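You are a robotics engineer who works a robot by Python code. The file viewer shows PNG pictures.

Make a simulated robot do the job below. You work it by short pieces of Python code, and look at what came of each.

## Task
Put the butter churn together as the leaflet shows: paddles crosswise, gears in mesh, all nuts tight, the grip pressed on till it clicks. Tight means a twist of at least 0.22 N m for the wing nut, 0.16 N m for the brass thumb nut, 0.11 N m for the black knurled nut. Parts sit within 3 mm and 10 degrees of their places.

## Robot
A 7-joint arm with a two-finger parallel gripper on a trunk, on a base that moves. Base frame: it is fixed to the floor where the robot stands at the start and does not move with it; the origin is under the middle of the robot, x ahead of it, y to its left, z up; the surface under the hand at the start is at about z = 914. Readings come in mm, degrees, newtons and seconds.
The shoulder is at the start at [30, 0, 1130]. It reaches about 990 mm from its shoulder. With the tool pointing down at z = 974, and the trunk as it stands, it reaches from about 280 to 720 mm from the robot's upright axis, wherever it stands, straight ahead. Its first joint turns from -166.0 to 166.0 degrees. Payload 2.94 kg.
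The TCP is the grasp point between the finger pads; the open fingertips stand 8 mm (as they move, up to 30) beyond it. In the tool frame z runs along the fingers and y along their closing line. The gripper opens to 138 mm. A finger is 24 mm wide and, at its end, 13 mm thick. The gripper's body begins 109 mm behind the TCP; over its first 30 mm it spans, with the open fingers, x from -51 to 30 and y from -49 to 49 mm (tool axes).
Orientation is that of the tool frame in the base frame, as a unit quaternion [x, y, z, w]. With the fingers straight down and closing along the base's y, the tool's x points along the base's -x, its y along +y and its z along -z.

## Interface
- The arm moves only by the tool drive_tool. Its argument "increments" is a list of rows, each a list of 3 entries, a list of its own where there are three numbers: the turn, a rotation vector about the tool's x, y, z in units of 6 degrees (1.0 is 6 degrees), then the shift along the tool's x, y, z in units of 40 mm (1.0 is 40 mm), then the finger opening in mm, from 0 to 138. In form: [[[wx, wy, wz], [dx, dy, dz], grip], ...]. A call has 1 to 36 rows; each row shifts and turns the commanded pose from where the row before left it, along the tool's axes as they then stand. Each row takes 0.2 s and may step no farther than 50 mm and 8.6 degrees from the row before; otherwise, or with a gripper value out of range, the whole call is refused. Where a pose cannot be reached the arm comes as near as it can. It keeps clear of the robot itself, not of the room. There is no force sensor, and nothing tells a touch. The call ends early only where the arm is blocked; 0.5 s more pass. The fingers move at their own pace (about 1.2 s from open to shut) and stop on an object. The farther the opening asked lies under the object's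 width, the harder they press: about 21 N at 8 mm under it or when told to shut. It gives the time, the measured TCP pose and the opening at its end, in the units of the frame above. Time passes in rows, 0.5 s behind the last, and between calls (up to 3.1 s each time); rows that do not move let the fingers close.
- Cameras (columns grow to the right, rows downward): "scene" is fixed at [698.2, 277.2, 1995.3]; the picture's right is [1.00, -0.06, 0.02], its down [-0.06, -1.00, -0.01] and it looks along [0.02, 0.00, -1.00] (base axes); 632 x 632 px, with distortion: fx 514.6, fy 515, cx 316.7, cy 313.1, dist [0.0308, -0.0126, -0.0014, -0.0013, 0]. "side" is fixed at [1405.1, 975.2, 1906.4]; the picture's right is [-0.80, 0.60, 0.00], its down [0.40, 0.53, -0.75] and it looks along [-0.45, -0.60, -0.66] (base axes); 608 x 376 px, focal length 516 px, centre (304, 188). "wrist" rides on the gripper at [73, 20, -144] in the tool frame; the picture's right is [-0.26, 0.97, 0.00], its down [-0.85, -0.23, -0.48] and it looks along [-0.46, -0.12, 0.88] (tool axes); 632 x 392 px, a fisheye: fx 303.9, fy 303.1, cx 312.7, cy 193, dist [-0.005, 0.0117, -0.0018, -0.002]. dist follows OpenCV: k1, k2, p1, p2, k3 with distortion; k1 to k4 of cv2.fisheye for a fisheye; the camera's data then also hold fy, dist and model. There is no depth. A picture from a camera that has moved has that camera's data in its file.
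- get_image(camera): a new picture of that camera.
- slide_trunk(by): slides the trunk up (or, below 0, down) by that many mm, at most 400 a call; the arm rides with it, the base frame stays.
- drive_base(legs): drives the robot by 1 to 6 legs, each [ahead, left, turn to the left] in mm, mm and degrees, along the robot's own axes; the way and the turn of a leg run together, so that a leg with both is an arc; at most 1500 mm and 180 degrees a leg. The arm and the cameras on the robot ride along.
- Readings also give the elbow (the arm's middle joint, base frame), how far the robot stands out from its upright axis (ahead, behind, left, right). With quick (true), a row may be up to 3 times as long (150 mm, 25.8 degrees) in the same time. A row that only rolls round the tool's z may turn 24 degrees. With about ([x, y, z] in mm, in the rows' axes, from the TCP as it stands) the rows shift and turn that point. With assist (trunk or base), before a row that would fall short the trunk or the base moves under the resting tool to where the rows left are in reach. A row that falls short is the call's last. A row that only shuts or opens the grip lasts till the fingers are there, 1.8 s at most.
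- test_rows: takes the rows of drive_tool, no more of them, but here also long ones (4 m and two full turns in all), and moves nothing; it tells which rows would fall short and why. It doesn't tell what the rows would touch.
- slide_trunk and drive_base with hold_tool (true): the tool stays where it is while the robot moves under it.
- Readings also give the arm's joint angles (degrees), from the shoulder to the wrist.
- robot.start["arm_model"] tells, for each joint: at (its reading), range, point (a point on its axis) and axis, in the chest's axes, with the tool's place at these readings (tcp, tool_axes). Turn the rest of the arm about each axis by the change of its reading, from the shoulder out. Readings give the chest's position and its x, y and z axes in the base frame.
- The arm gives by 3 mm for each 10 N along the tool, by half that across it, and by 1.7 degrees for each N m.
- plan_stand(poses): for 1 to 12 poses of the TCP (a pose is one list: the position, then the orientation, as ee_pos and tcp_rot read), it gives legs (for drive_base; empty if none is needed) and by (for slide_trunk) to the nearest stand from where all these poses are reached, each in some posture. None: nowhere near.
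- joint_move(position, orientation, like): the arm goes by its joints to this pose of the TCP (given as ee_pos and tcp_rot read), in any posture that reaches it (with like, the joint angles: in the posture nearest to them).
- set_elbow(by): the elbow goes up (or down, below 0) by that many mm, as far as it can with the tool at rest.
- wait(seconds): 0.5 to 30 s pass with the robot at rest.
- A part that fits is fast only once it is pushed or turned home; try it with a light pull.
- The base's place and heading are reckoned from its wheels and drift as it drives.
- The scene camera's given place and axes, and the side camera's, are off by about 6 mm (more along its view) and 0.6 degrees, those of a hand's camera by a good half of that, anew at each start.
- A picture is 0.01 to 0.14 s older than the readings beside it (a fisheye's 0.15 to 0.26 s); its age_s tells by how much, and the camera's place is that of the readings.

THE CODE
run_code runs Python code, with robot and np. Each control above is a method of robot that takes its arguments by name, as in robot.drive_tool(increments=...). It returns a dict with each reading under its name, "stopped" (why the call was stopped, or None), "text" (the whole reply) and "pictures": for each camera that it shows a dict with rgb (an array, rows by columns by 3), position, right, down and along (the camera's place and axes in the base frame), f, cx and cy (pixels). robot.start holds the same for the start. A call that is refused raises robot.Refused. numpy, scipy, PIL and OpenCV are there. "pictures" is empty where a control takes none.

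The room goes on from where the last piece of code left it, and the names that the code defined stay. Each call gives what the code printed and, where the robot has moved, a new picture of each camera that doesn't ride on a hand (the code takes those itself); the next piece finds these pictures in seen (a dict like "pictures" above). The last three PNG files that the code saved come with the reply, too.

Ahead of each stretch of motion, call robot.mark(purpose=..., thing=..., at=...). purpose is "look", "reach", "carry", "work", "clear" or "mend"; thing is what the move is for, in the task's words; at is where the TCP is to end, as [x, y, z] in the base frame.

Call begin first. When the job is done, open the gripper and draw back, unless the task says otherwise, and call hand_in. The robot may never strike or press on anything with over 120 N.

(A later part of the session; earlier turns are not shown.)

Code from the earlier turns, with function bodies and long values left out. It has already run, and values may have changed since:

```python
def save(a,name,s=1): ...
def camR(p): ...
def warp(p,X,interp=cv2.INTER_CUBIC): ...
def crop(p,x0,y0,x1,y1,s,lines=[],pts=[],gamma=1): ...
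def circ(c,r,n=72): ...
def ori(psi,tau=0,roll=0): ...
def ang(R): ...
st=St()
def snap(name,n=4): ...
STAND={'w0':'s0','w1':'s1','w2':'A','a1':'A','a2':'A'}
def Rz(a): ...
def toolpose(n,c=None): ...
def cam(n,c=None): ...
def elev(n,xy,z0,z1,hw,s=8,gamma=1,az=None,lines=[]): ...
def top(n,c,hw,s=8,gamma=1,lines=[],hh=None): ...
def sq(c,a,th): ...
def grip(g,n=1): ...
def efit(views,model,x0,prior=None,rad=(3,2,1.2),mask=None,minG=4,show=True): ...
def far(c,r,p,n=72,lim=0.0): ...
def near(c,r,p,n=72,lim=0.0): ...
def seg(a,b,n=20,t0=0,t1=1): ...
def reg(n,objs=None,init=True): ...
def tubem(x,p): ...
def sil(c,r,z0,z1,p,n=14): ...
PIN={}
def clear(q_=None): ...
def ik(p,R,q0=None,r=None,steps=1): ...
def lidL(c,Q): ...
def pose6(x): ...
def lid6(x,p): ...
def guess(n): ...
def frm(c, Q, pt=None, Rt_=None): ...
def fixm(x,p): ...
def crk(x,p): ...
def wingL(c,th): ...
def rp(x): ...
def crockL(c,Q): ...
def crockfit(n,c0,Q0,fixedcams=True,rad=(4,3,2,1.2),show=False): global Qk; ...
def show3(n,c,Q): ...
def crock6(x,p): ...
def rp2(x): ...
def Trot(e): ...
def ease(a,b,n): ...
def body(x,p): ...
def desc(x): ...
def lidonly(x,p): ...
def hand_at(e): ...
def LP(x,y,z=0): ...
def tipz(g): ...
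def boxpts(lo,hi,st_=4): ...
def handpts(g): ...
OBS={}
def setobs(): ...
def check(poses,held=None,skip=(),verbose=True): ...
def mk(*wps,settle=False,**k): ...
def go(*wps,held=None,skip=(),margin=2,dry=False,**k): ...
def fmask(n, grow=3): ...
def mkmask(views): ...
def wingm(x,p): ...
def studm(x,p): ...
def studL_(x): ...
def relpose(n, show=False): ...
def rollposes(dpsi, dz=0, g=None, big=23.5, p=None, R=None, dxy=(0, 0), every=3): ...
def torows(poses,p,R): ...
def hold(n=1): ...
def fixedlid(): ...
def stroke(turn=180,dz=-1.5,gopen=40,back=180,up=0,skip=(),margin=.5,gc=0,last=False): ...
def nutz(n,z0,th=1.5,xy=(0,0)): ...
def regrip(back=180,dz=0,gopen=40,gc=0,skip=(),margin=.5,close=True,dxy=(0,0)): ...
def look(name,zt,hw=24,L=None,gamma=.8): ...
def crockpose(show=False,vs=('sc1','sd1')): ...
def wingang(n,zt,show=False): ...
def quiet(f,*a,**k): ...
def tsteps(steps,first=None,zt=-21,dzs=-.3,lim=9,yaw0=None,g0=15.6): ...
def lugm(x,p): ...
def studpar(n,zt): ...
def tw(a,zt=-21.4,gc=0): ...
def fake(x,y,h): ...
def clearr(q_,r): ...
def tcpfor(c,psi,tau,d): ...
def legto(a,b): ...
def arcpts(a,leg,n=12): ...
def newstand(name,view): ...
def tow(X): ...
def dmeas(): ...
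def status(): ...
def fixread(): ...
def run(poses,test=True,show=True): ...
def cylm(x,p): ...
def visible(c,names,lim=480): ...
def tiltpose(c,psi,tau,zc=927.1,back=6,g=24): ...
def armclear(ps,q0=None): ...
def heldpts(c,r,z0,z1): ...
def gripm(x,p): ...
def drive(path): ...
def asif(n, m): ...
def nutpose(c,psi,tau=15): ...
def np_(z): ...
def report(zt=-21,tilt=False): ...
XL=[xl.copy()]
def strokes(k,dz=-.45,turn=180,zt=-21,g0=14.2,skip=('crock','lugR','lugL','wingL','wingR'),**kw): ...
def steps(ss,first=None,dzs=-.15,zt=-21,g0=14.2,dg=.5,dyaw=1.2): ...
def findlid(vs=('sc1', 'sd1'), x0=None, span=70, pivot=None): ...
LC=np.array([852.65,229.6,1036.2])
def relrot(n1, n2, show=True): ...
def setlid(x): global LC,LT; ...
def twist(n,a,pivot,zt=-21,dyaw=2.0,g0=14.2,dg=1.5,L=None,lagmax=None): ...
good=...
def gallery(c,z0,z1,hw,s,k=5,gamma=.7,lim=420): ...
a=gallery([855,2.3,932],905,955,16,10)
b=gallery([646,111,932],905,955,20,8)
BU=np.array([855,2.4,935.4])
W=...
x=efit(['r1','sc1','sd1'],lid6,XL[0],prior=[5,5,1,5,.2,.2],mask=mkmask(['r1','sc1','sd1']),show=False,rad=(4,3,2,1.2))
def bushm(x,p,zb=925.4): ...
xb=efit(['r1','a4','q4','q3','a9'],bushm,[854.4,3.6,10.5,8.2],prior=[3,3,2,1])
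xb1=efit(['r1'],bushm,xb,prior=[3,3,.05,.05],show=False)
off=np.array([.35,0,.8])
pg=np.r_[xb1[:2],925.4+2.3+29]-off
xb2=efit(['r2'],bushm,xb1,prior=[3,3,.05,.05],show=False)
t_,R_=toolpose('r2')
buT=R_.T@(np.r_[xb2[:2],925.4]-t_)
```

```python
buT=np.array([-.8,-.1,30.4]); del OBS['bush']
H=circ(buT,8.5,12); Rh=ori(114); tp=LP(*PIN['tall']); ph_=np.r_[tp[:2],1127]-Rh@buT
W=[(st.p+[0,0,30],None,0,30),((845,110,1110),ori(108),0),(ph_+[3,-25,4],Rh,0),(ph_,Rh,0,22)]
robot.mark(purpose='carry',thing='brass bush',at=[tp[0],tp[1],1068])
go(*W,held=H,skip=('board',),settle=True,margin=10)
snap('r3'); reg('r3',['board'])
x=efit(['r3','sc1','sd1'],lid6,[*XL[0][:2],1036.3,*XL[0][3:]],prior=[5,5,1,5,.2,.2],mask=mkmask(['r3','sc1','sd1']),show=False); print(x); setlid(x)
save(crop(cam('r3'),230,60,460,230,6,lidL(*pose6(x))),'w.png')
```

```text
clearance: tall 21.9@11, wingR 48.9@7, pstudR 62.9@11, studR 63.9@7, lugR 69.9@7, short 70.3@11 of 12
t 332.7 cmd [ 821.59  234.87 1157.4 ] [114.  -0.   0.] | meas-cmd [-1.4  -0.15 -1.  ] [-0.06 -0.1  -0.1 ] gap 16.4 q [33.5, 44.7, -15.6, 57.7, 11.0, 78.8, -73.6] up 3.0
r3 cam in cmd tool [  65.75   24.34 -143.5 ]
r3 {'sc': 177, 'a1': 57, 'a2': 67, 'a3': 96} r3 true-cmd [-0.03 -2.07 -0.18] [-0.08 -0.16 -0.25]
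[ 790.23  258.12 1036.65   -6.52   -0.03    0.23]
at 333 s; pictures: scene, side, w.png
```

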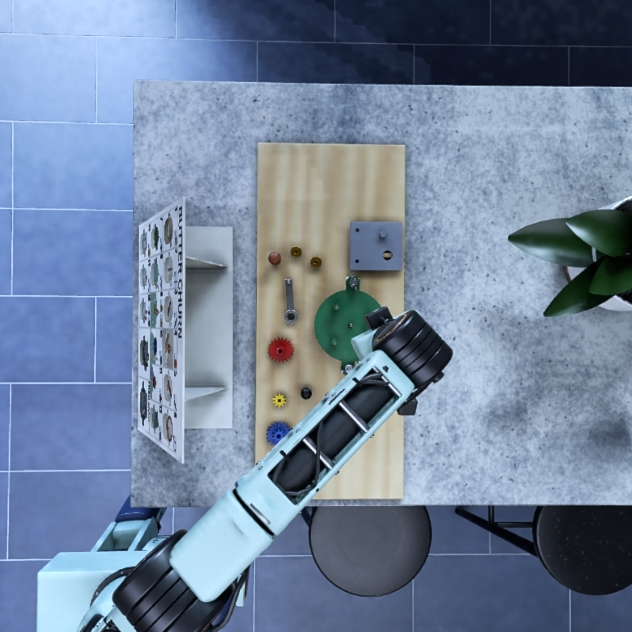

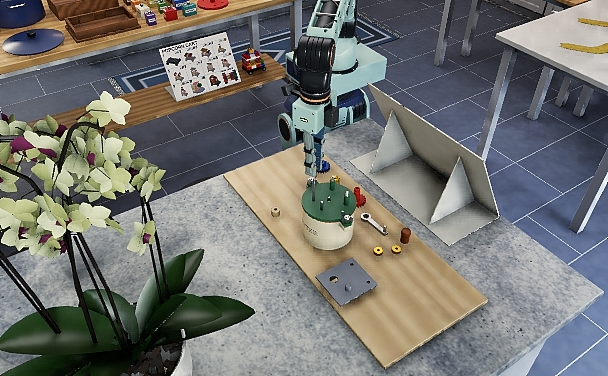

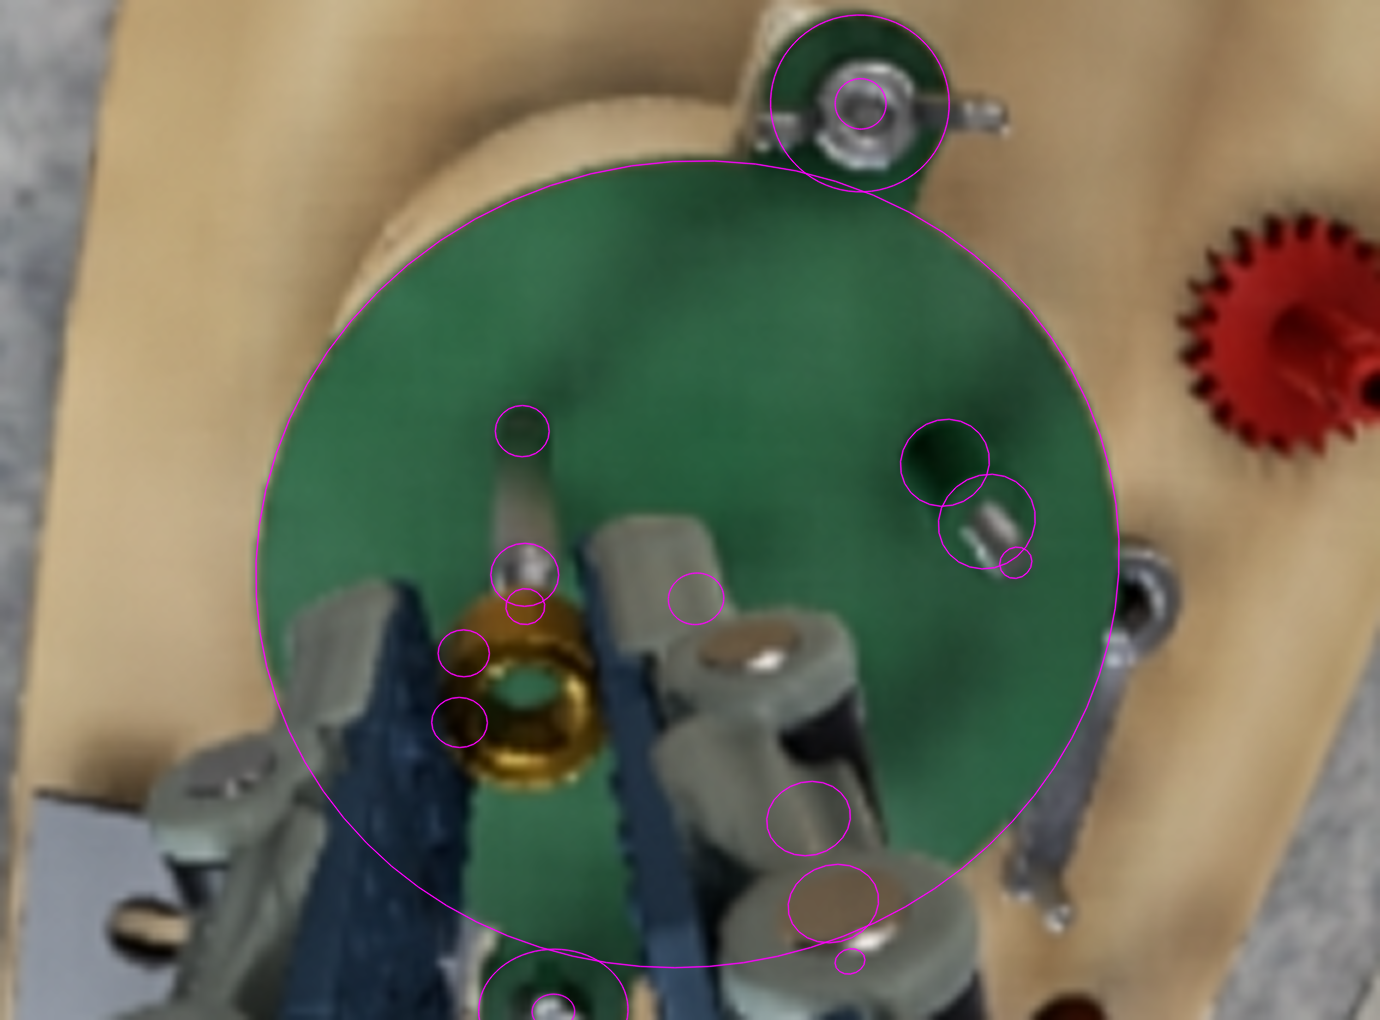

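```python
LV={'n1':[791.35,258.65,1036.7,-2.05,0,0],'n4':[791.4,258.65,1036.7,-2.05,0,0],'n7':[791.4,258.65,1036.7,-2.05,0,0],'q6':[852.9,229.45,1036.4,-55.05,0,0],'q7':[852.9,229.45,1036.4,-55.05,0,0],'q8':[800.4,259.45,1036.4,3,0,0],'r3':[790.23,258.12,1036.4,-6.5,0,0],'r1':[790.23,258.12,1036.4,-6.5,0,0]}
def lidout(x,p):
    c,Q=pose6([*x[:4],0,0]); pl=dict(position=Q.T@(p['position']-c)); L,s=far(np.zeros(3),68.1,pl,200,-.05); s=s&(np.abs(L[:,0])>16); out=[(L,s)]
    for y in(80,-80):
        L,s=far(np.array([0,y,0.]),13.3,pl,48,-.1); out.append((L,s&(np.abs(L[:,1])>78)))
        L,s=near(np.array([0,y,-8.]),13.3,pl,48,.3); out.append((L,s&(np.abs(L[:,1])>80)))
    L,s=near(np.array([0,0,-8.]),68.1,pl,160,.3); out.append((L,s&(np.abs(L[:,0])>20)))
    return [(l[0]@Q.T+c,l[1]) for l in out]
LCAM={}
for n,x0 in LV.items():
    x=efit([n],lidout,x0[:4],prior=[1,1,.3,.5],mask=mkmask([n]),show=False); print(n,x-x0[:4])
    c,Q=pose6([*x,0,0]); p=dict(cam(n)); p['position']=Q.T@(p['position']-c); p['right'],p['down'],p['along']=camR(p)@Q; LCAM[n]=p
names=list(LCAM)
def pinm(r,h,rs,hs):
    def m(x,p):
        out=sil(x[:2],r,max(4,h*.3),h-2,p,10)
        if rs: out+=sil(x[:2],rs,h+2,hs-2,p,6)+[far([x[0],x[1],x[2]-.9],rs-.1,p,24,.2)]
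        else: out+=[far([x[0],x[1],x[2]-.9],r-.1,p,24,.2)]
        return out
    return m
PF={}
for nm,a in dict(tall=(4,60,3,70),short=(4,25,0,25),postL=(7,27,3,43),postR=(7,27,3,43)).items():
    PF[nm]=efit([LCAM[n] for n in names],pinm(*a),[*PIN[nm],a[3]],prior=[2,2,3],mask=mkmask(names),show=False,rad=(2,1.5,1.2)); print(nm,PIN[nm],PF[nm])
ims=[]
for nm in PF: ims.append(np.hstack([top(LCAM[n],PF[nm],10,10,gamma=.8,lines=[circ(PF[nm],2),circ(PF[nm]-[0,0,1],4 if nm=='short' else 3)]) for n in names]))
save(np.vstack(ims),'w.png')
```

```text
n1 [-0.22  0.35 -0.33 -0.02]
n4 [-0.21 -0.09 -0.41  0.07]
n7 [-1.16  1.03  0.92 -0.22]
q6 [ 0.54 -0.19 -0.71 -0.06]
q7 [-0.21  0.42 -0.4   0.12]
q8 [-1.11  0.17  1.62 -1.07]
r3 [-0.05  0.35 -0.15 -0.06]
r1 [0. 0. 0. 0.]
tall [ 33.05 -18.8 ] [ 33.16 -18.73  69.09]
short [32.2 18.5] [33.02 19.04 23.64]
postL [-30.  32.] [-30.46  31.58  44.11]
postR [-30. -32.] [-29.8  -31.94  39.99]
at 333 s; pictures: w.png
```

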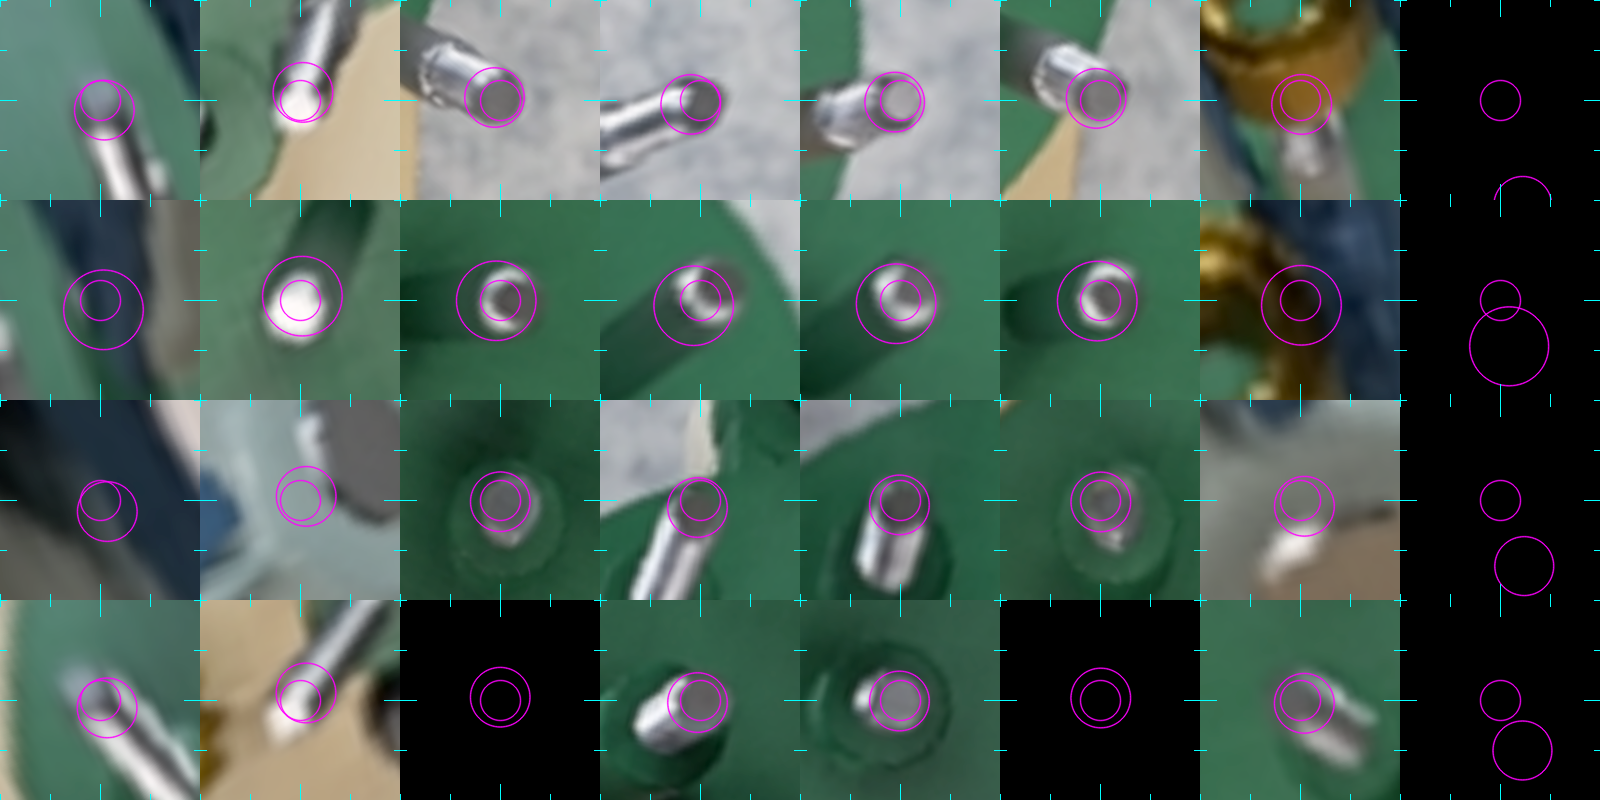

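```python
PIN['tall']=np.array([33.05,-18.85]); PIN['short']=np.array([33.0,19.0])
setlid(np.array([790.2,258.25,1036.3,-6.55,0,0])); tp=LP(*PIN['tall'])
def at(pT,xy,z,R,off): return np.r_[xy[:2],z]-R@pT-off
off=np.array([0,-1.3,-.3])
run([(at(buT,tp,z,Rh,off),Rh,0) for z in(1118,1109,1103,1100,1099.5,1099.5)])
snap('r4'); reg('r4',['board']); t_,R_=toolpose('r4'); x=efit(['r4'],lid6,XL[0],prior=[2,2,.2,1,.05,.05],mask=mkmask(['r4']),show=False); c_,Q_=pose6(x); print(x,'bush - pin',t_+R_@buT-(c_+Q_@[*PIN['tall'],63]))
save(crop(cam('r4'),270,110,380,220,7,lidL(*pose6(x))),'w.png')
```

```text
t 334.2 cmd [ 821.12  236.28 1130.2 ] [114.  -0.   0.] | meas-cmd [-0.63 -1.06 -0.4 ] [-0.06 -0.1  -0.1 ] gap 16.4 q [32.2, 45.9, -17.5, 60.4, 12.7, 75.3, -74.6] up 3.0
r4 cam in cmd tool [  65.94   24.45 -143.2 ]
r4 {'sc': 170, 'a1': 56, 'a2': 67, 'a3': 96} r4 true-cmd [-0.03 -1.28 -0.11] [-0.   -0.16 -0.23]
[ 790.01  258.1  1036.59   -6.48   -0.02    0.01] bush - pin [0.24 0.15 0.1 ]
at 334 s; pictures: scene, side, w.png
```

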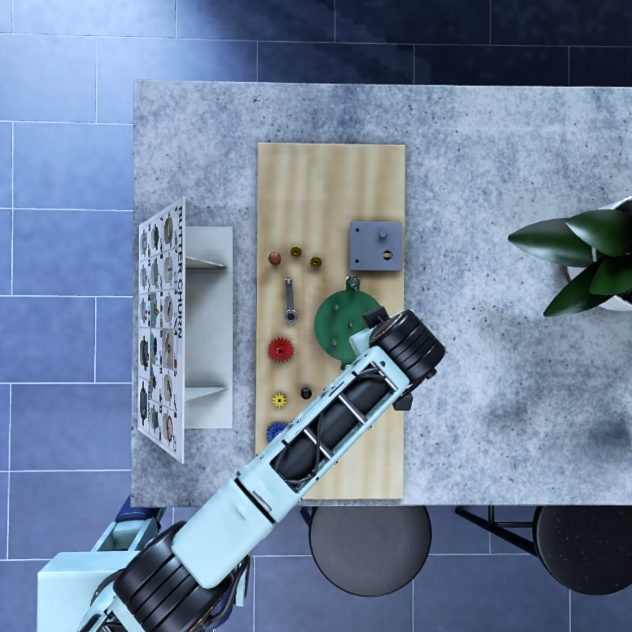

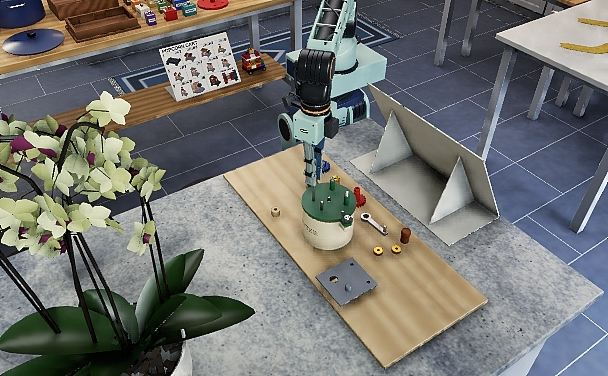

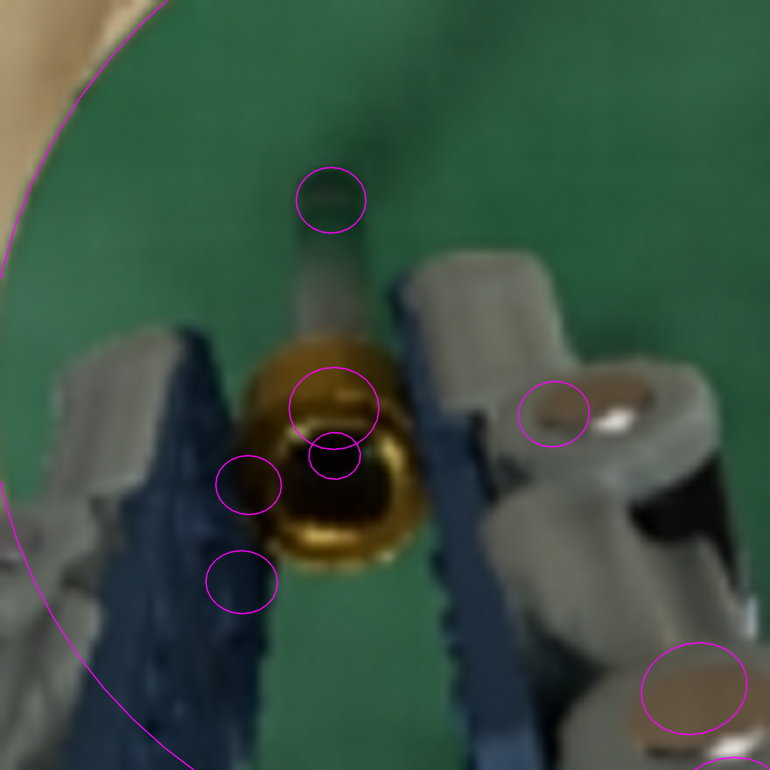

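```python
off=np.array([.15,-1.0,-.2])
ps=[(at(buT,tp,z,Rh,off),Rh,0) for z in(1096,1092,1084,1070,1055,1044,1039,1037,1037)]
assert check(ps,None,('tall','crock'))>4
run(ps)
snap('r5'); reg('r5',['board']); t_,R_=toolpose('r5'); x=efit(['r5'],lid6,XL[0],prior=[2,2,.2,1,.05,.05],mask=mkmask(['r5']),show=False); c_,Q_=pose6(x); print(x,'bush - pin foot',t_+R_@buT-(c_+Q_@[*PIN['tall'],0]))
save(crop(cam('r5'),230,60,460,230,5,lidL(*pose6(x))),'w.png')
```

```text
clearance: short 15.5@8, shaft 17.3@6, wingR 19.9@8, postR 24.6@7, pstudR 28.6@5, lugR 31.7@8 of 9
t 336.1 cmd [ 820.97  235.98 1067.6 ] [114.  -0.   0.] | meas-cmd [-0.18  0.24  0.4 ] [-0.06 -0.1  -0.1 ] gap 15.8 q [32.3, 48.8, -16.4, 65.6, 13.2, 67.4, -75.2] up 3.0
r5 cam in cmd tool [  65.92   25.48 -143.7 ]
r5 {'sc': 150, 'a1': 54, 'a2': 65, 'a3': 96} r5 true-cmd [-0.35 -1.    1.18] [-0.01 -0.12 -0.25]
[ 790.03  258.18 1036.31   -6.75   -0.05   -0.  ] bush - pin foot [-0.19  0.17  2.05]
at 336 s; pictures: scene, side, w.png
```

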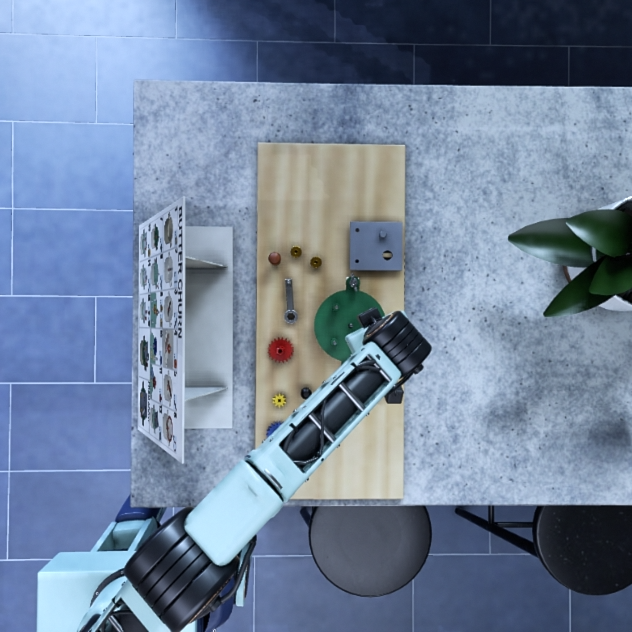

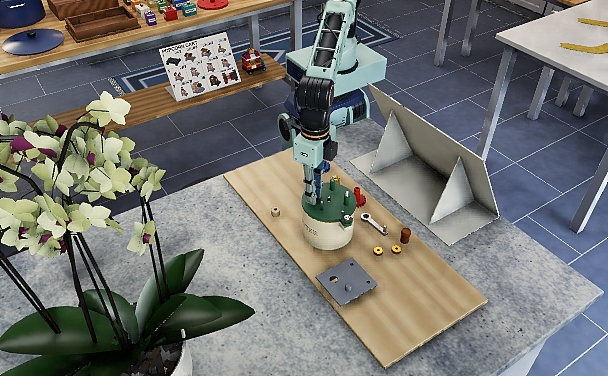

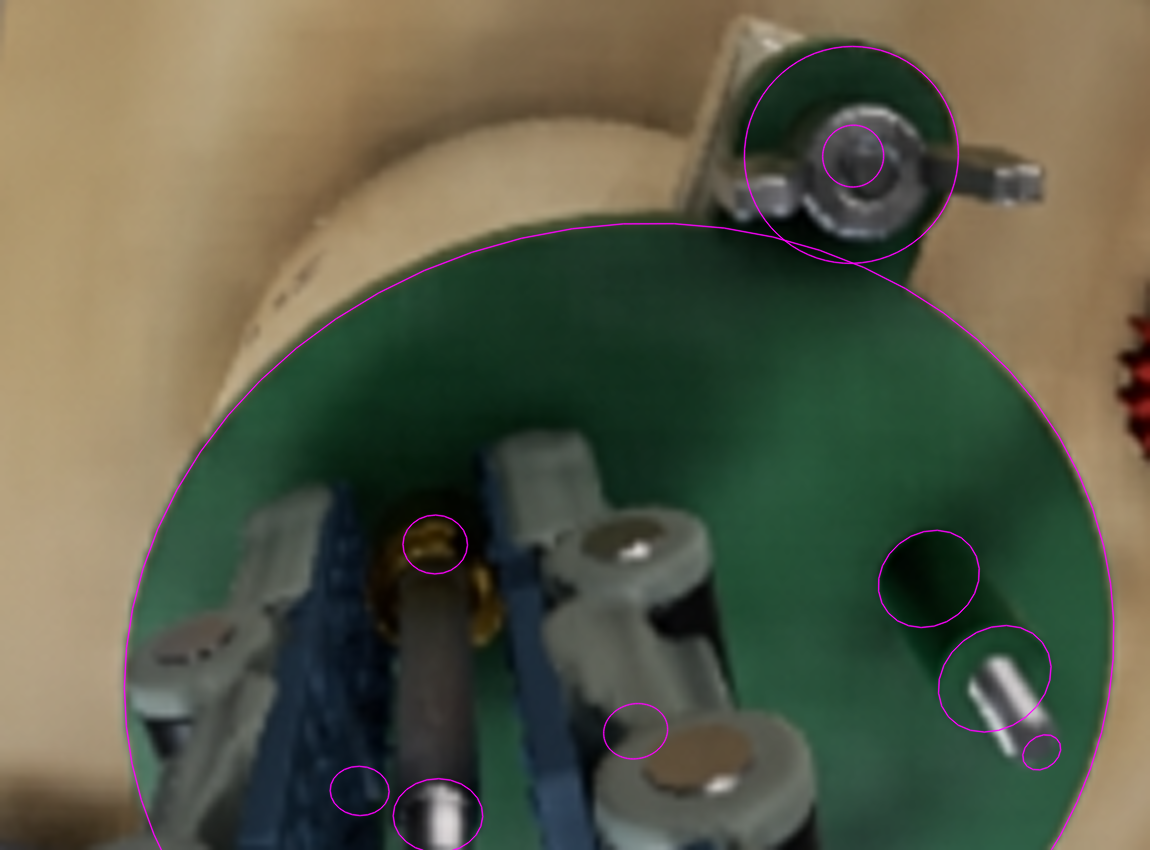

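```python
ims=[top(LCAM[n],[0,0,10.3],8,20,gamma=.7) for n in('n7','n4','q6','q7','q8')]
YP=np.array([646,111,935.])
ims2=[top(n,YP,16,10,gamma=1) for n in('a1','a9','a8','q6','sc1')]
save(np.vstack([np.hstack(ims),np.hstack(ims2)]),'w.png')
def gearL(c,th,N,rt,rr,wt=1.2,wr=3.9):
    P=[]
    for k in range(N):
        Q=Rz(th+360/N*k); P+=[Q@[np.sqrt(rr**2-wr**2/4),-wr/2,0],Q@[rt,-wt/2,0],Q@[rt,wt/2,0],Q@[np.sqrt(rr**2-wr**2/4),wr/2,0]]
    return np.array(P+[P[0]])+c
def phase(n,c,N,r0,r1,col):
    # tooth phase, centre and strength from the colour mask on the gear's top plane
    p=cam(n) if isinstance(n,str) else n; r,t=np.meshgrid(np.linspace(r0,r1,8),np.radians(np.arange(0,360,1.)))
    im=warp(p,np.array(c)+np.stack([r*np.cos(t),r*np.sin(t),0*t],-1)).astype(float); v=col(im).mean(1); z=(v*np.exp(1j*N*t[:,0])).mean()
    return np.degrees(np.angle(z))/N,abs(z)
ycol=lambda a:(a[...,0]+a[...,1])/2-a[...,2]+.3*a[...,0]
for n in('a1','a9','a8','q6','sc1'): print(n,phase(n,YP,10,10.5,13.5,ycol))
```

```text
a1 (np.float64(14.727981345904166), np.float64(14.7420195281331))
a9 (np.float64(14.341333357453715), np.float64(17.478668625197997))
a8 (np.float64(14.224313676746268), np.float64(16.099437590373828))
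q6 (np.float64(14.59450191155554), np.float64(13.856601702696796))
sc1 (np.float64(14.180086778847008), np.float64(7.356625675519194))
at 336 s; pictures: w.png
```

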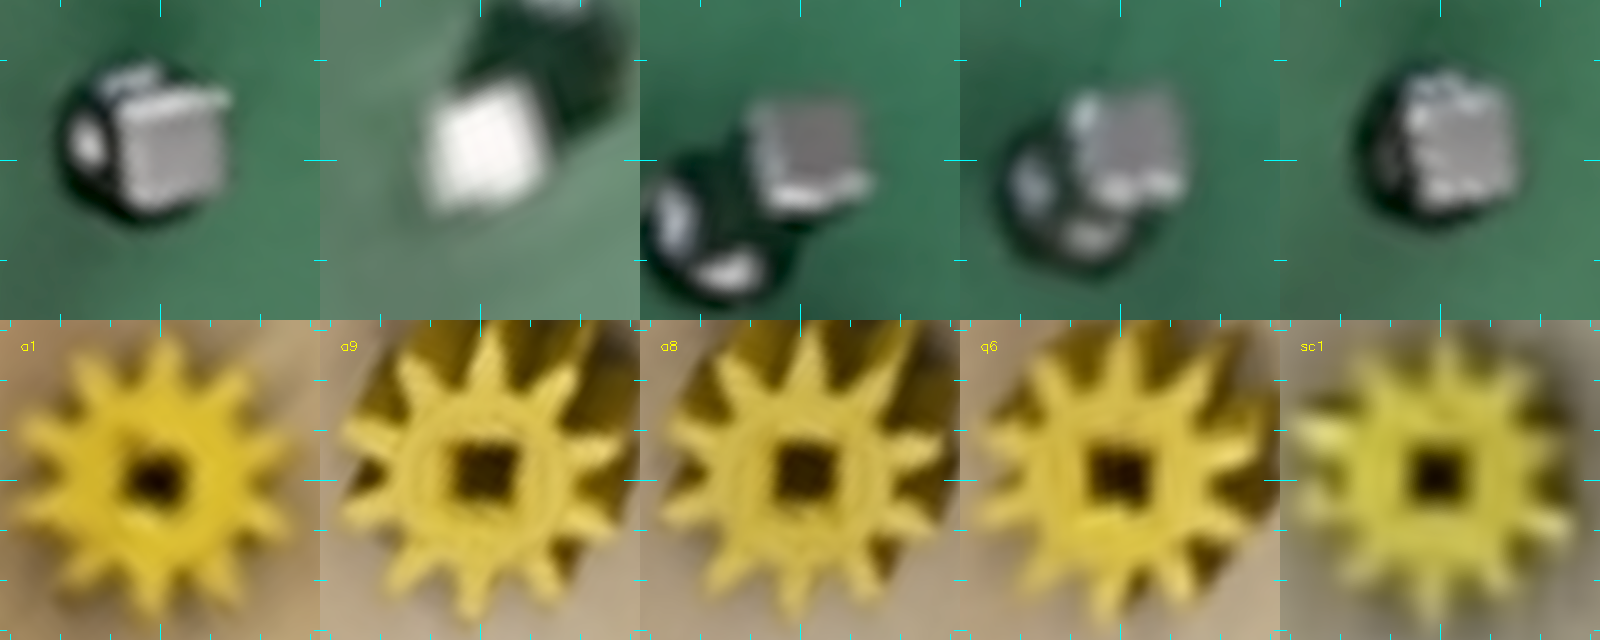

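```python
setlid(np.array([790.1,258.2,1036.35,-6.6,0,0]))
robot.mark(purpose='clear',thing='brass bush',at=(st.p+[0,0,82]).tolist())
grip(35)
OBS['bushon']=(*LP(*PIN['tall'])[:2],8.5,1047.2); OBS['blue']=(642,42,28,936); OBS['bluehub']=(642,42,15.5,952)
W=[(st.p+[0,0,80],None,35,32),((790,205,1150),ori(125),35),((665,120,1060),ori(155),35),((646,111,992),ori(158.4),35,32)]
armclear(mk(*W))
robot.mark(purpose='reach',thing='yellow pinion',at=[646,111,957])
go(*W,skip=('crock',),settle=True,margin=6)
snap('s1'); reg('s1',['board'])
def gearm(N,rt,rr,wt,wr,hole=None):
    def m(x,p):
        L=gearL(np.array(x[:3]),x[3],N,rt,rr,wt,wr); out=[]
        for k in range(N):
            for i in(0,2):
                a,b=L[4*k+i],L[4*k+i+1]; d=b-a; nr=np.array([d[1],-d[0]]); out.append((seg(a,b,5,.25,.85) if i==0 else seg(a,b,5,.15,.75),np.full(5,bool(nr@(p['position'][:2]-a[:2])<0) or BOTH[0])))
        return out
    return m
BOTH=[True]
xy_=efit(['s1','a9','q6','a1'],gearm(10,14.8,9.3,1.4,4.2),[646.1,111.2,935,14.4],prior=[3,3,2,3],show=False,rad=(1.5,1.2)); print(xy_)
save(np.hstack([top('s1',xy_[:3],20,18,lines=[gearL(xy_[:3],xy_[3],10,14.8,9.3,1.4,4.2),sq(xy_[:3],6,xy_[3]-18)]),top('s1',xy_[:3],20,18)]),'w.png')
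```

```text
t 336.9 cmd [ 820.97  235.98 1067.6 ] [114.  -0.   0.] | meas-cmd [-0.28  0.24  0.4 ] [-0.06 -0.1  -0.1 ] gap 35.3 q [32.3, 48.8, -16.4, 65.5, 13.2, 67.4, -75.2] up 3.0
arm axis to leaflet 141.0 max reach 652 end q [  30.   27.   -7.  120.    6.   34. -112.]
clearance: bushon 8.7@1, tall 10.0@4, wingR 15.8@1, postR 16.0@1, short 16.4@1, shaft 17.3@1 of 14
t 340.1 cmd [646. 111. 992.] [158.4  -0.    0. ] | meas-cmd [-2.66 -0.6   0.  ] [-0.25 -0.07 -0.12] gap 35.3 q [29.4, 26.9, -7.5, 119.6, 5.7, 34.1, -112.1] up 3.0
s1 cam in cmd tool [  63.27   19.37 -144.1 ]
s1 {'sc': 28, 'a1': 0, 'a2': 0, 'a3': 0} s1 true-cmd [-0.53 -1.33 -0.13] [-0.31  0.04 -0.15]
[645.74 111.43 935.71  14.57]
at 340 s; pictures: scene, side, w.png
```

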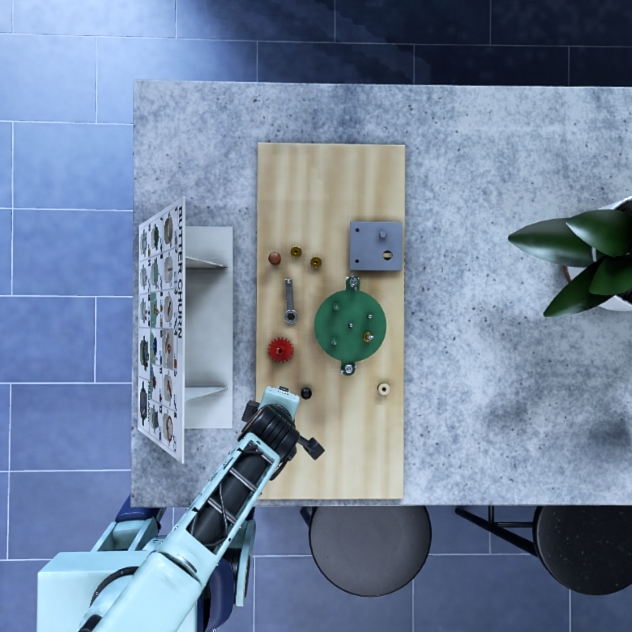

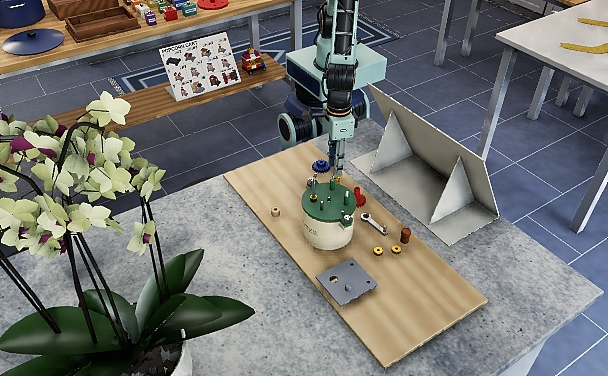

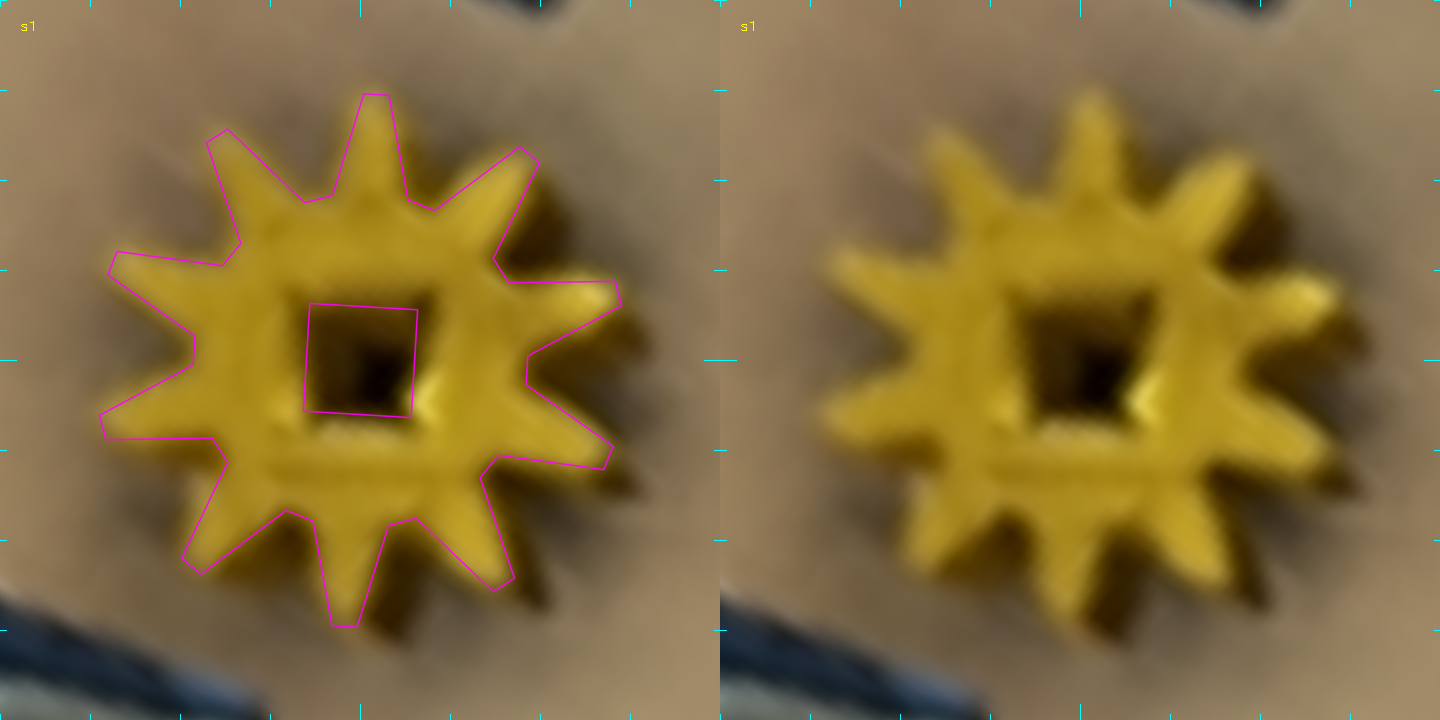

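```python
off=np.array([-.5,-1.0,-.1]); pg=np.r_[xy_[:2],957.6]-off
go((pg+[0,0,12],ori(158.6),35,24),(pg,ori(158.6),35,12),skip=('yellow',),margin=.3)
grip(0)
snap('s2'); reg('s2',['board']); GM=gearm(10,14.8,9.3,1.4,4.2)
xy2=efit(['s2'],GM,[*xy_[:2],935.5,14.55],prior=[3,3,.02,3],show=False,rad=(2,1.2),mask=mkmask(['s2'])); t_,R_=toolpose('s2'); yT=R_.T@(np.r_[xy2[:2],925.4]-t_); yA=xy2[3]-18-ang(R_)[0]; print(xy2,yT,yA)
save(top('s2',xy2[:3],22,16,lines=[gearL(xy2[:3],xy2[3],10,14.8,9.3,1.4,4.2),sq(xy2[:3],7.6,xy2[3]-18)]),'w.png')
```

```text
clearance: board 2.4@3, blue 9.9@2, bluehub 13.0@3, black 26.2@3, red 36.4@3, redhub 51.3@3 of 3
t 341.1 cmd [646.24 112.43 957.7 ] [158.6  -0.    0. ] | meas-cmd [-1.1  -0.23 -0.7 ] [-0.18  0.27  0.02] gap 35.3 q [30.5, 31.5, -6.1, 119.6, 6.5, 29.5, -112.9] up 3.0
t 341.6 cmd [646.24 112.43 957.7 ] [158.6  -0.    0. ] | meas-cmd [-1.   -0.33 -0.8 ] [-0.2   0.16  0.02] gap 28.4 q [30.5, 31.6, -6.1, 119.5, 6.5, 29.4, -112.9] up 3.0
s2 cam in cmd tool [  64.26   18.56 -145.6 ]
s2 {'sc': 28, 'a1': 0, 'a2': 0, 'a3': 0} s2 true-cmd [-0.45 -1.08  0.6 ] [-0.17  0.14 -0.12]
[645.32 111.36 935.5   14.8 ] [-0.4   0.04 32.9 ] -161.67161786931354
at 342 s; pictures: scene, side, w.png
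```

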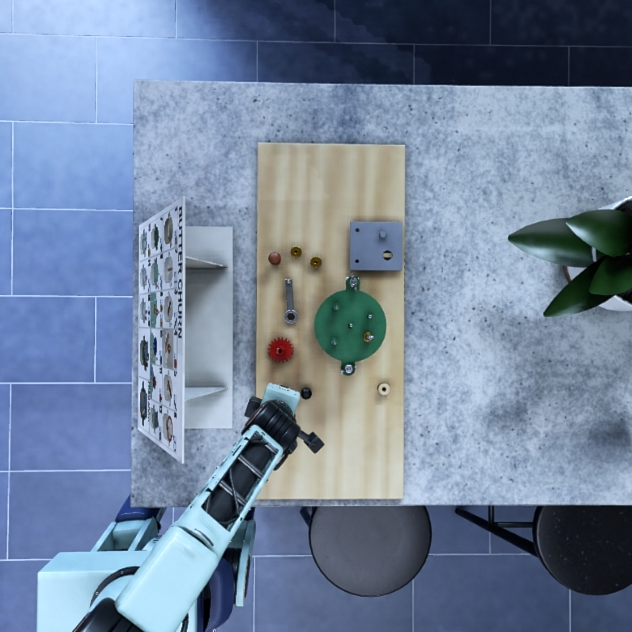

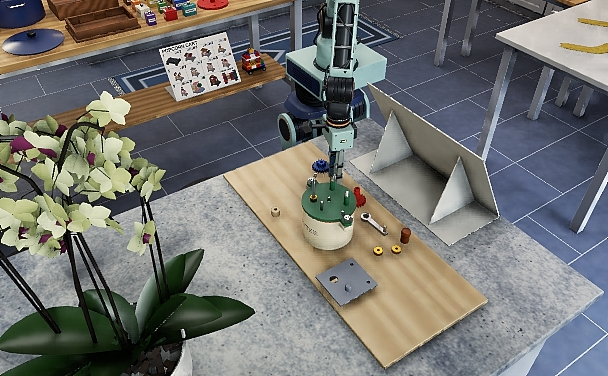

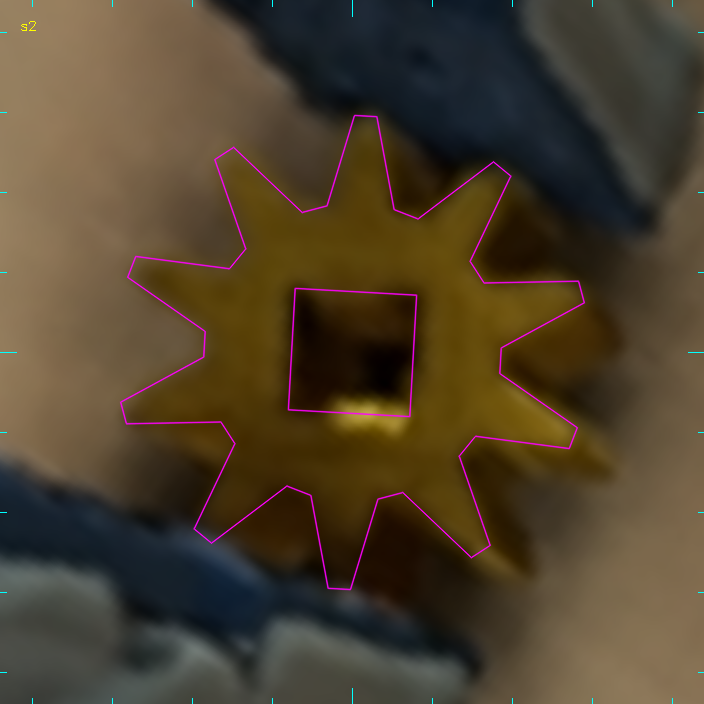

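```python
yT=np.array([-.2,.05,32.4]); del OBS['yellow']; H=circ(yT,15,16); Rh=ori(164.7)
ph_=at(yT,LC,1093,Rh,np.array([0,-.8,-.3]))
W=[(st.p+[0,0,30],None,0,30),((690,160,1095),ori(162),0),((755,222,1132),Rh,0),(ph_,Rh,0,25)]
armclear(mk(*W))
robot.mark(purpose='carry',thing='yellow pinion',at=[LC[0],LC[1],1069])
go(*W,held=H,skip=('board',),settle=True,margin=6)
snap('s3'); reg('s3',['board'])
x=efit(['s3','r3','sc1'],lid6,XL[0],prior=[2,2,.3,1,.05,.05],mask=mkmask(['s3','r3','sc1']),show=False); print(x)
X=np.r_[LC[:2],1047]
save(np.hstack([crop(cam('s3'),230,60,410,220,4,lidL(*pose6(x))),top('s3',X,8,40,gamma=.7,lines=[sq(X,5.4,3)])]),'w.png')
```

```text
arm axis to leaflet 140.0 max reach 644 end q [  34.   44.   -6.   62.    5.   74. -118.]
clearance: pstudR 11.7@7, blue 13.3@1, bluehub 17.0@1, tall 19.5@11, pstudL 24.4@9, postR 24.8@7 of 12
t 344.2 cmd [ 790.31  259.   1125.7 ] [164.7  -0.    0. ] | meas-cmd [ 1.55  0.59 -2.3 ] [-0.21  0.14 -0.03] gap 28.4 q [35.2, 44.8, -5.0, 61.4, 3.8, 74.2, -117.4] up 3.0
s3 cam in cmd tool [  67.4    18.26 -142.6 ]
s3 {'sc': 152, 'a1': 19, 'a2': 6, 'a3': 32} s3 true-cmd [-0.01 -2.17 -0.26] [-0.17  0.25 -0.1 ]
[ 790.22  258.1  1037.05   -6.41   -0.09    0.03]
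at 344 s; pictures: scene, side, w.png
```

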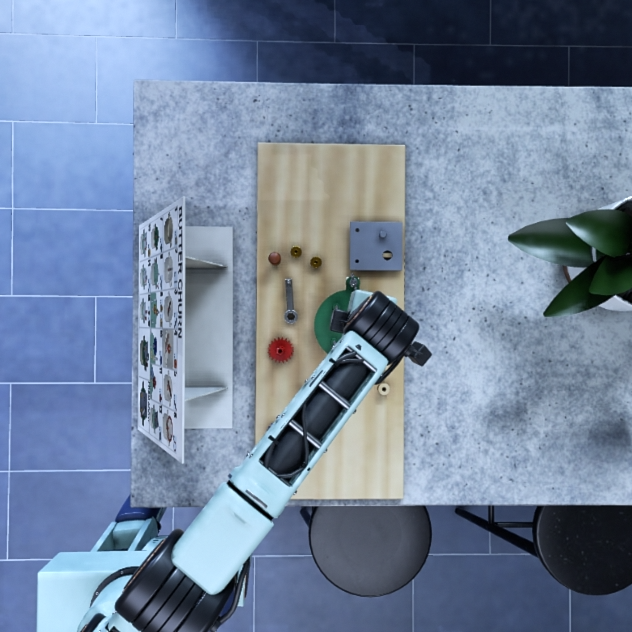

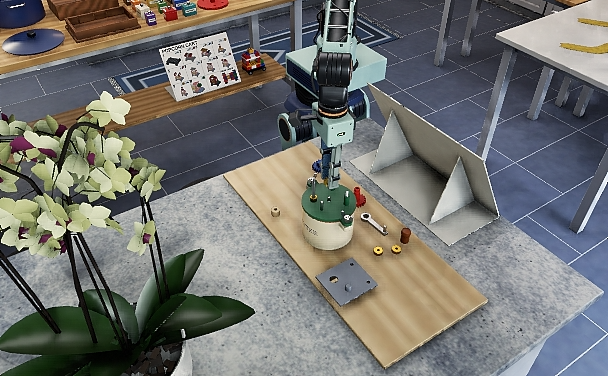

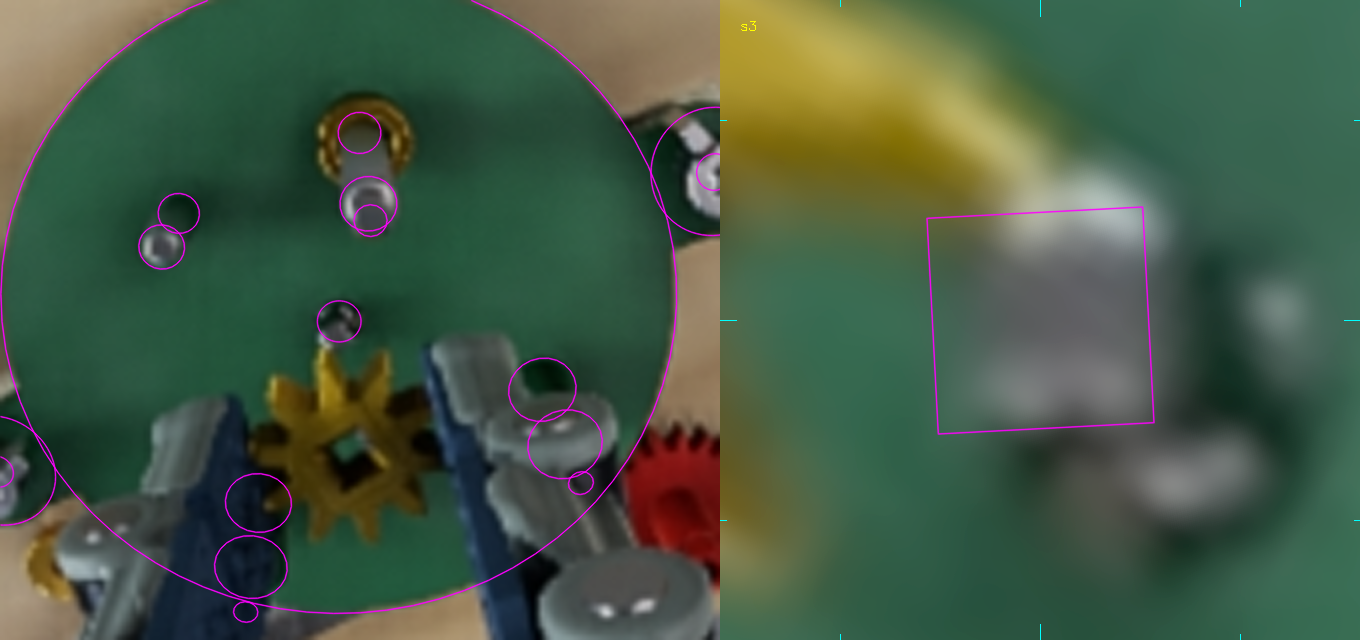

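```python
SH=np.array([790.65,258.65]); off=np.array([0,-1.3,-.2]); Rh=ori(165.2)
ps=[(at(yT,SH,z,Rh,off),Rh,0) for z in(1082,1066,1054,1049.3,1048.5,1048.5)]
assert check(ps,H,('shaft',))>3
run(ps)
def where(n,pT,loc):
    snap(n); reg(n,['board']); t_,R_=toolpose(n); x=efit([n],lid6,XL[0],prior=[2,2,.2,1,.05,.05],mask=mkmask([n]),show=False); c_,Q_=pose6(x)
    d=t_+R_@pT-(c_+Q_@loc); print('lid',x[:4],'part - place',d); return d,x
d,x=where('s4',yT,[.45,.55,0])
save(crop(cam('s4'),250,100,390,230,6,lidL(*pose6(x))),'w.png')
```

```text
clearance: pstudR 9.5@3, postR 10.2@3, crock 12.4@5, short 13.7@3, bushon 15.2@5, postL 15.6@3 of 6
t 345.4 cmd [ 790.86  259.95 1081.1 ] [165.2  -0.    0. ] | meas-cmd [ 0.4  -0.67 -1.5 ] [-0.07  0.36 -0.06] gap 28.4 q [34.2, 47.0, -6.4, 65.0, 5.2, 68.5, -118.7] up 3.0
s4 cam in cmd tool [  67.21   15.8  -143.9 ]
s4 {'sc': 113, 'a1': 16, 'a2': 6, 'a3': 29} s4 true-cmd [-0.24 -0.9   0.96] [-0.1   0.18 -0.14]
lid [ 790.25  258.02 1036.7    -6.59] part - place [-0.45  0.48 12.96]
at 345 s; pictures: scene, side, w.png
```

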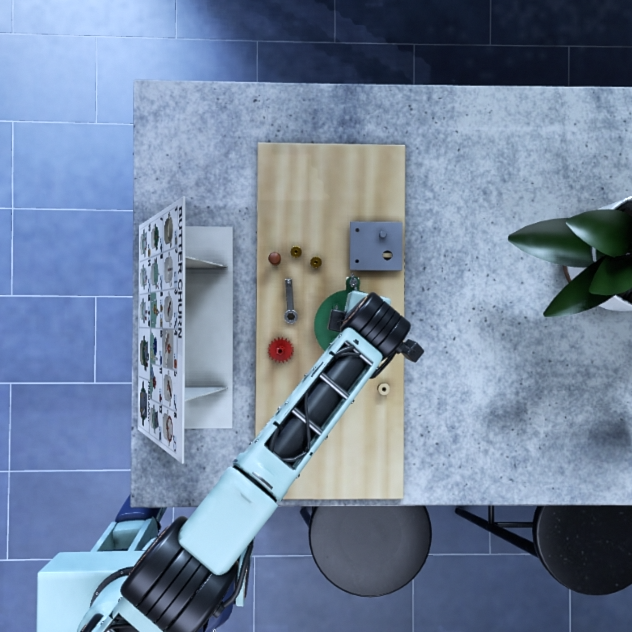

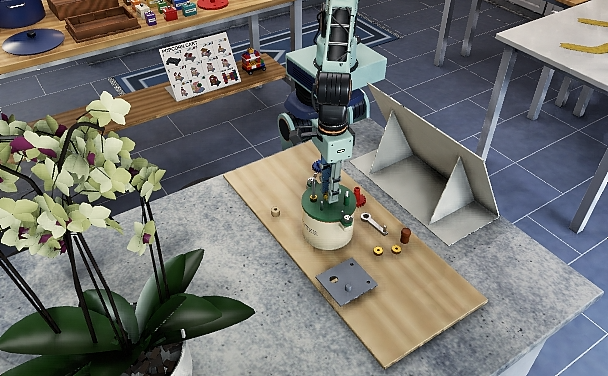

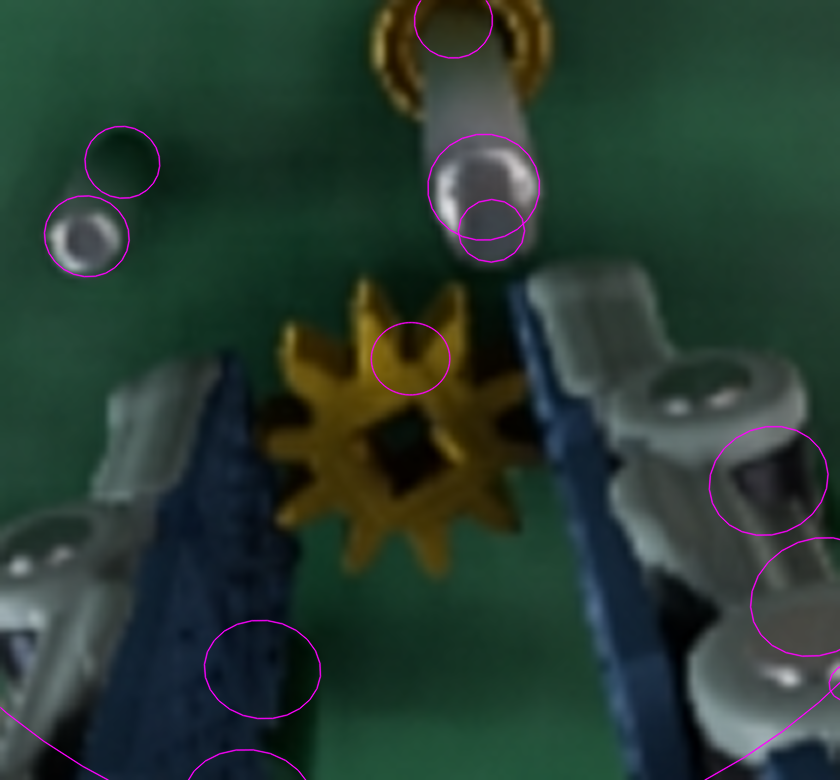

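```python
def down(dzs,dxy=(0,0),R=None,g=None):
    p=st.p+np.r_[dxy,0]; R=st.R if R is None else R; g=st.g if g is None else g
    ps=[(p-[0,0,d],R,g) for d in dzs]; return run(ps+[ps[-1]])
down([1.5,3.5,6],(.3,-.35))
d,x=where('s5',yT,[.3,.4,0])
if d[2]<8:
    down([2.5,min(d[2]-.5,6.8)]); d,x=where('s6',yT,[.3,.4,0]); n='s6'
else: n='s5'
save(crop(cam(n),250,100,390,230,6,lidL(*pose6(x))),'w.png')
```

```text
t 346.3 cmd [ 791.16  259.6  1075.1 ] [165.2  -0.    0. ] | meas-cmd [-0.9  -0.42 -0.4 ] [-0.07  0.36 -0.06] gap 28.4 q [34.3, 47.2, -6.4, 65.6, 5.2, 67.7, -118.8] up 3.0
s5 cam in cmd tool [  65.09   17.55 -142.5 ]
s5 {'sc': 109, 'a1': 16, 'a2': 6, 'a3': 29} s5 true-cmd [-0.42 -0.82  1.95] [-0.1   0.18 -0.13]
lid [ 790.23  258.02 1036.67   -6.67] part - place [-0.14  0.34  7.98]
t 347.0 cmd [ 791.16  259.6  1068.3 ] [165.2  -0.    0. ] | meas-cmd [-0.9  -0.12  0.4 ] [-0.07  0.36 -0.06] gap 28.4 q [34.3, 47.7, -6.3, 65.8, 5.1, 67.0, -118.7] up 3.0
s6 cam in cmd tool [  65.95   16.91 -144.6 ]
s6 {'sc': 100, 'a1': 16, 'a2': 6, 'a3': 29} s6 true-cmd [-0.35 -0.69  2.95] [-0.13  0.2  -0.13]
lid [ 790.12  258.07 1036.56   -6.84] part - place [0.02 0.4  2.3 ]
at 347 s; pictures: scene, side, w.png
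```

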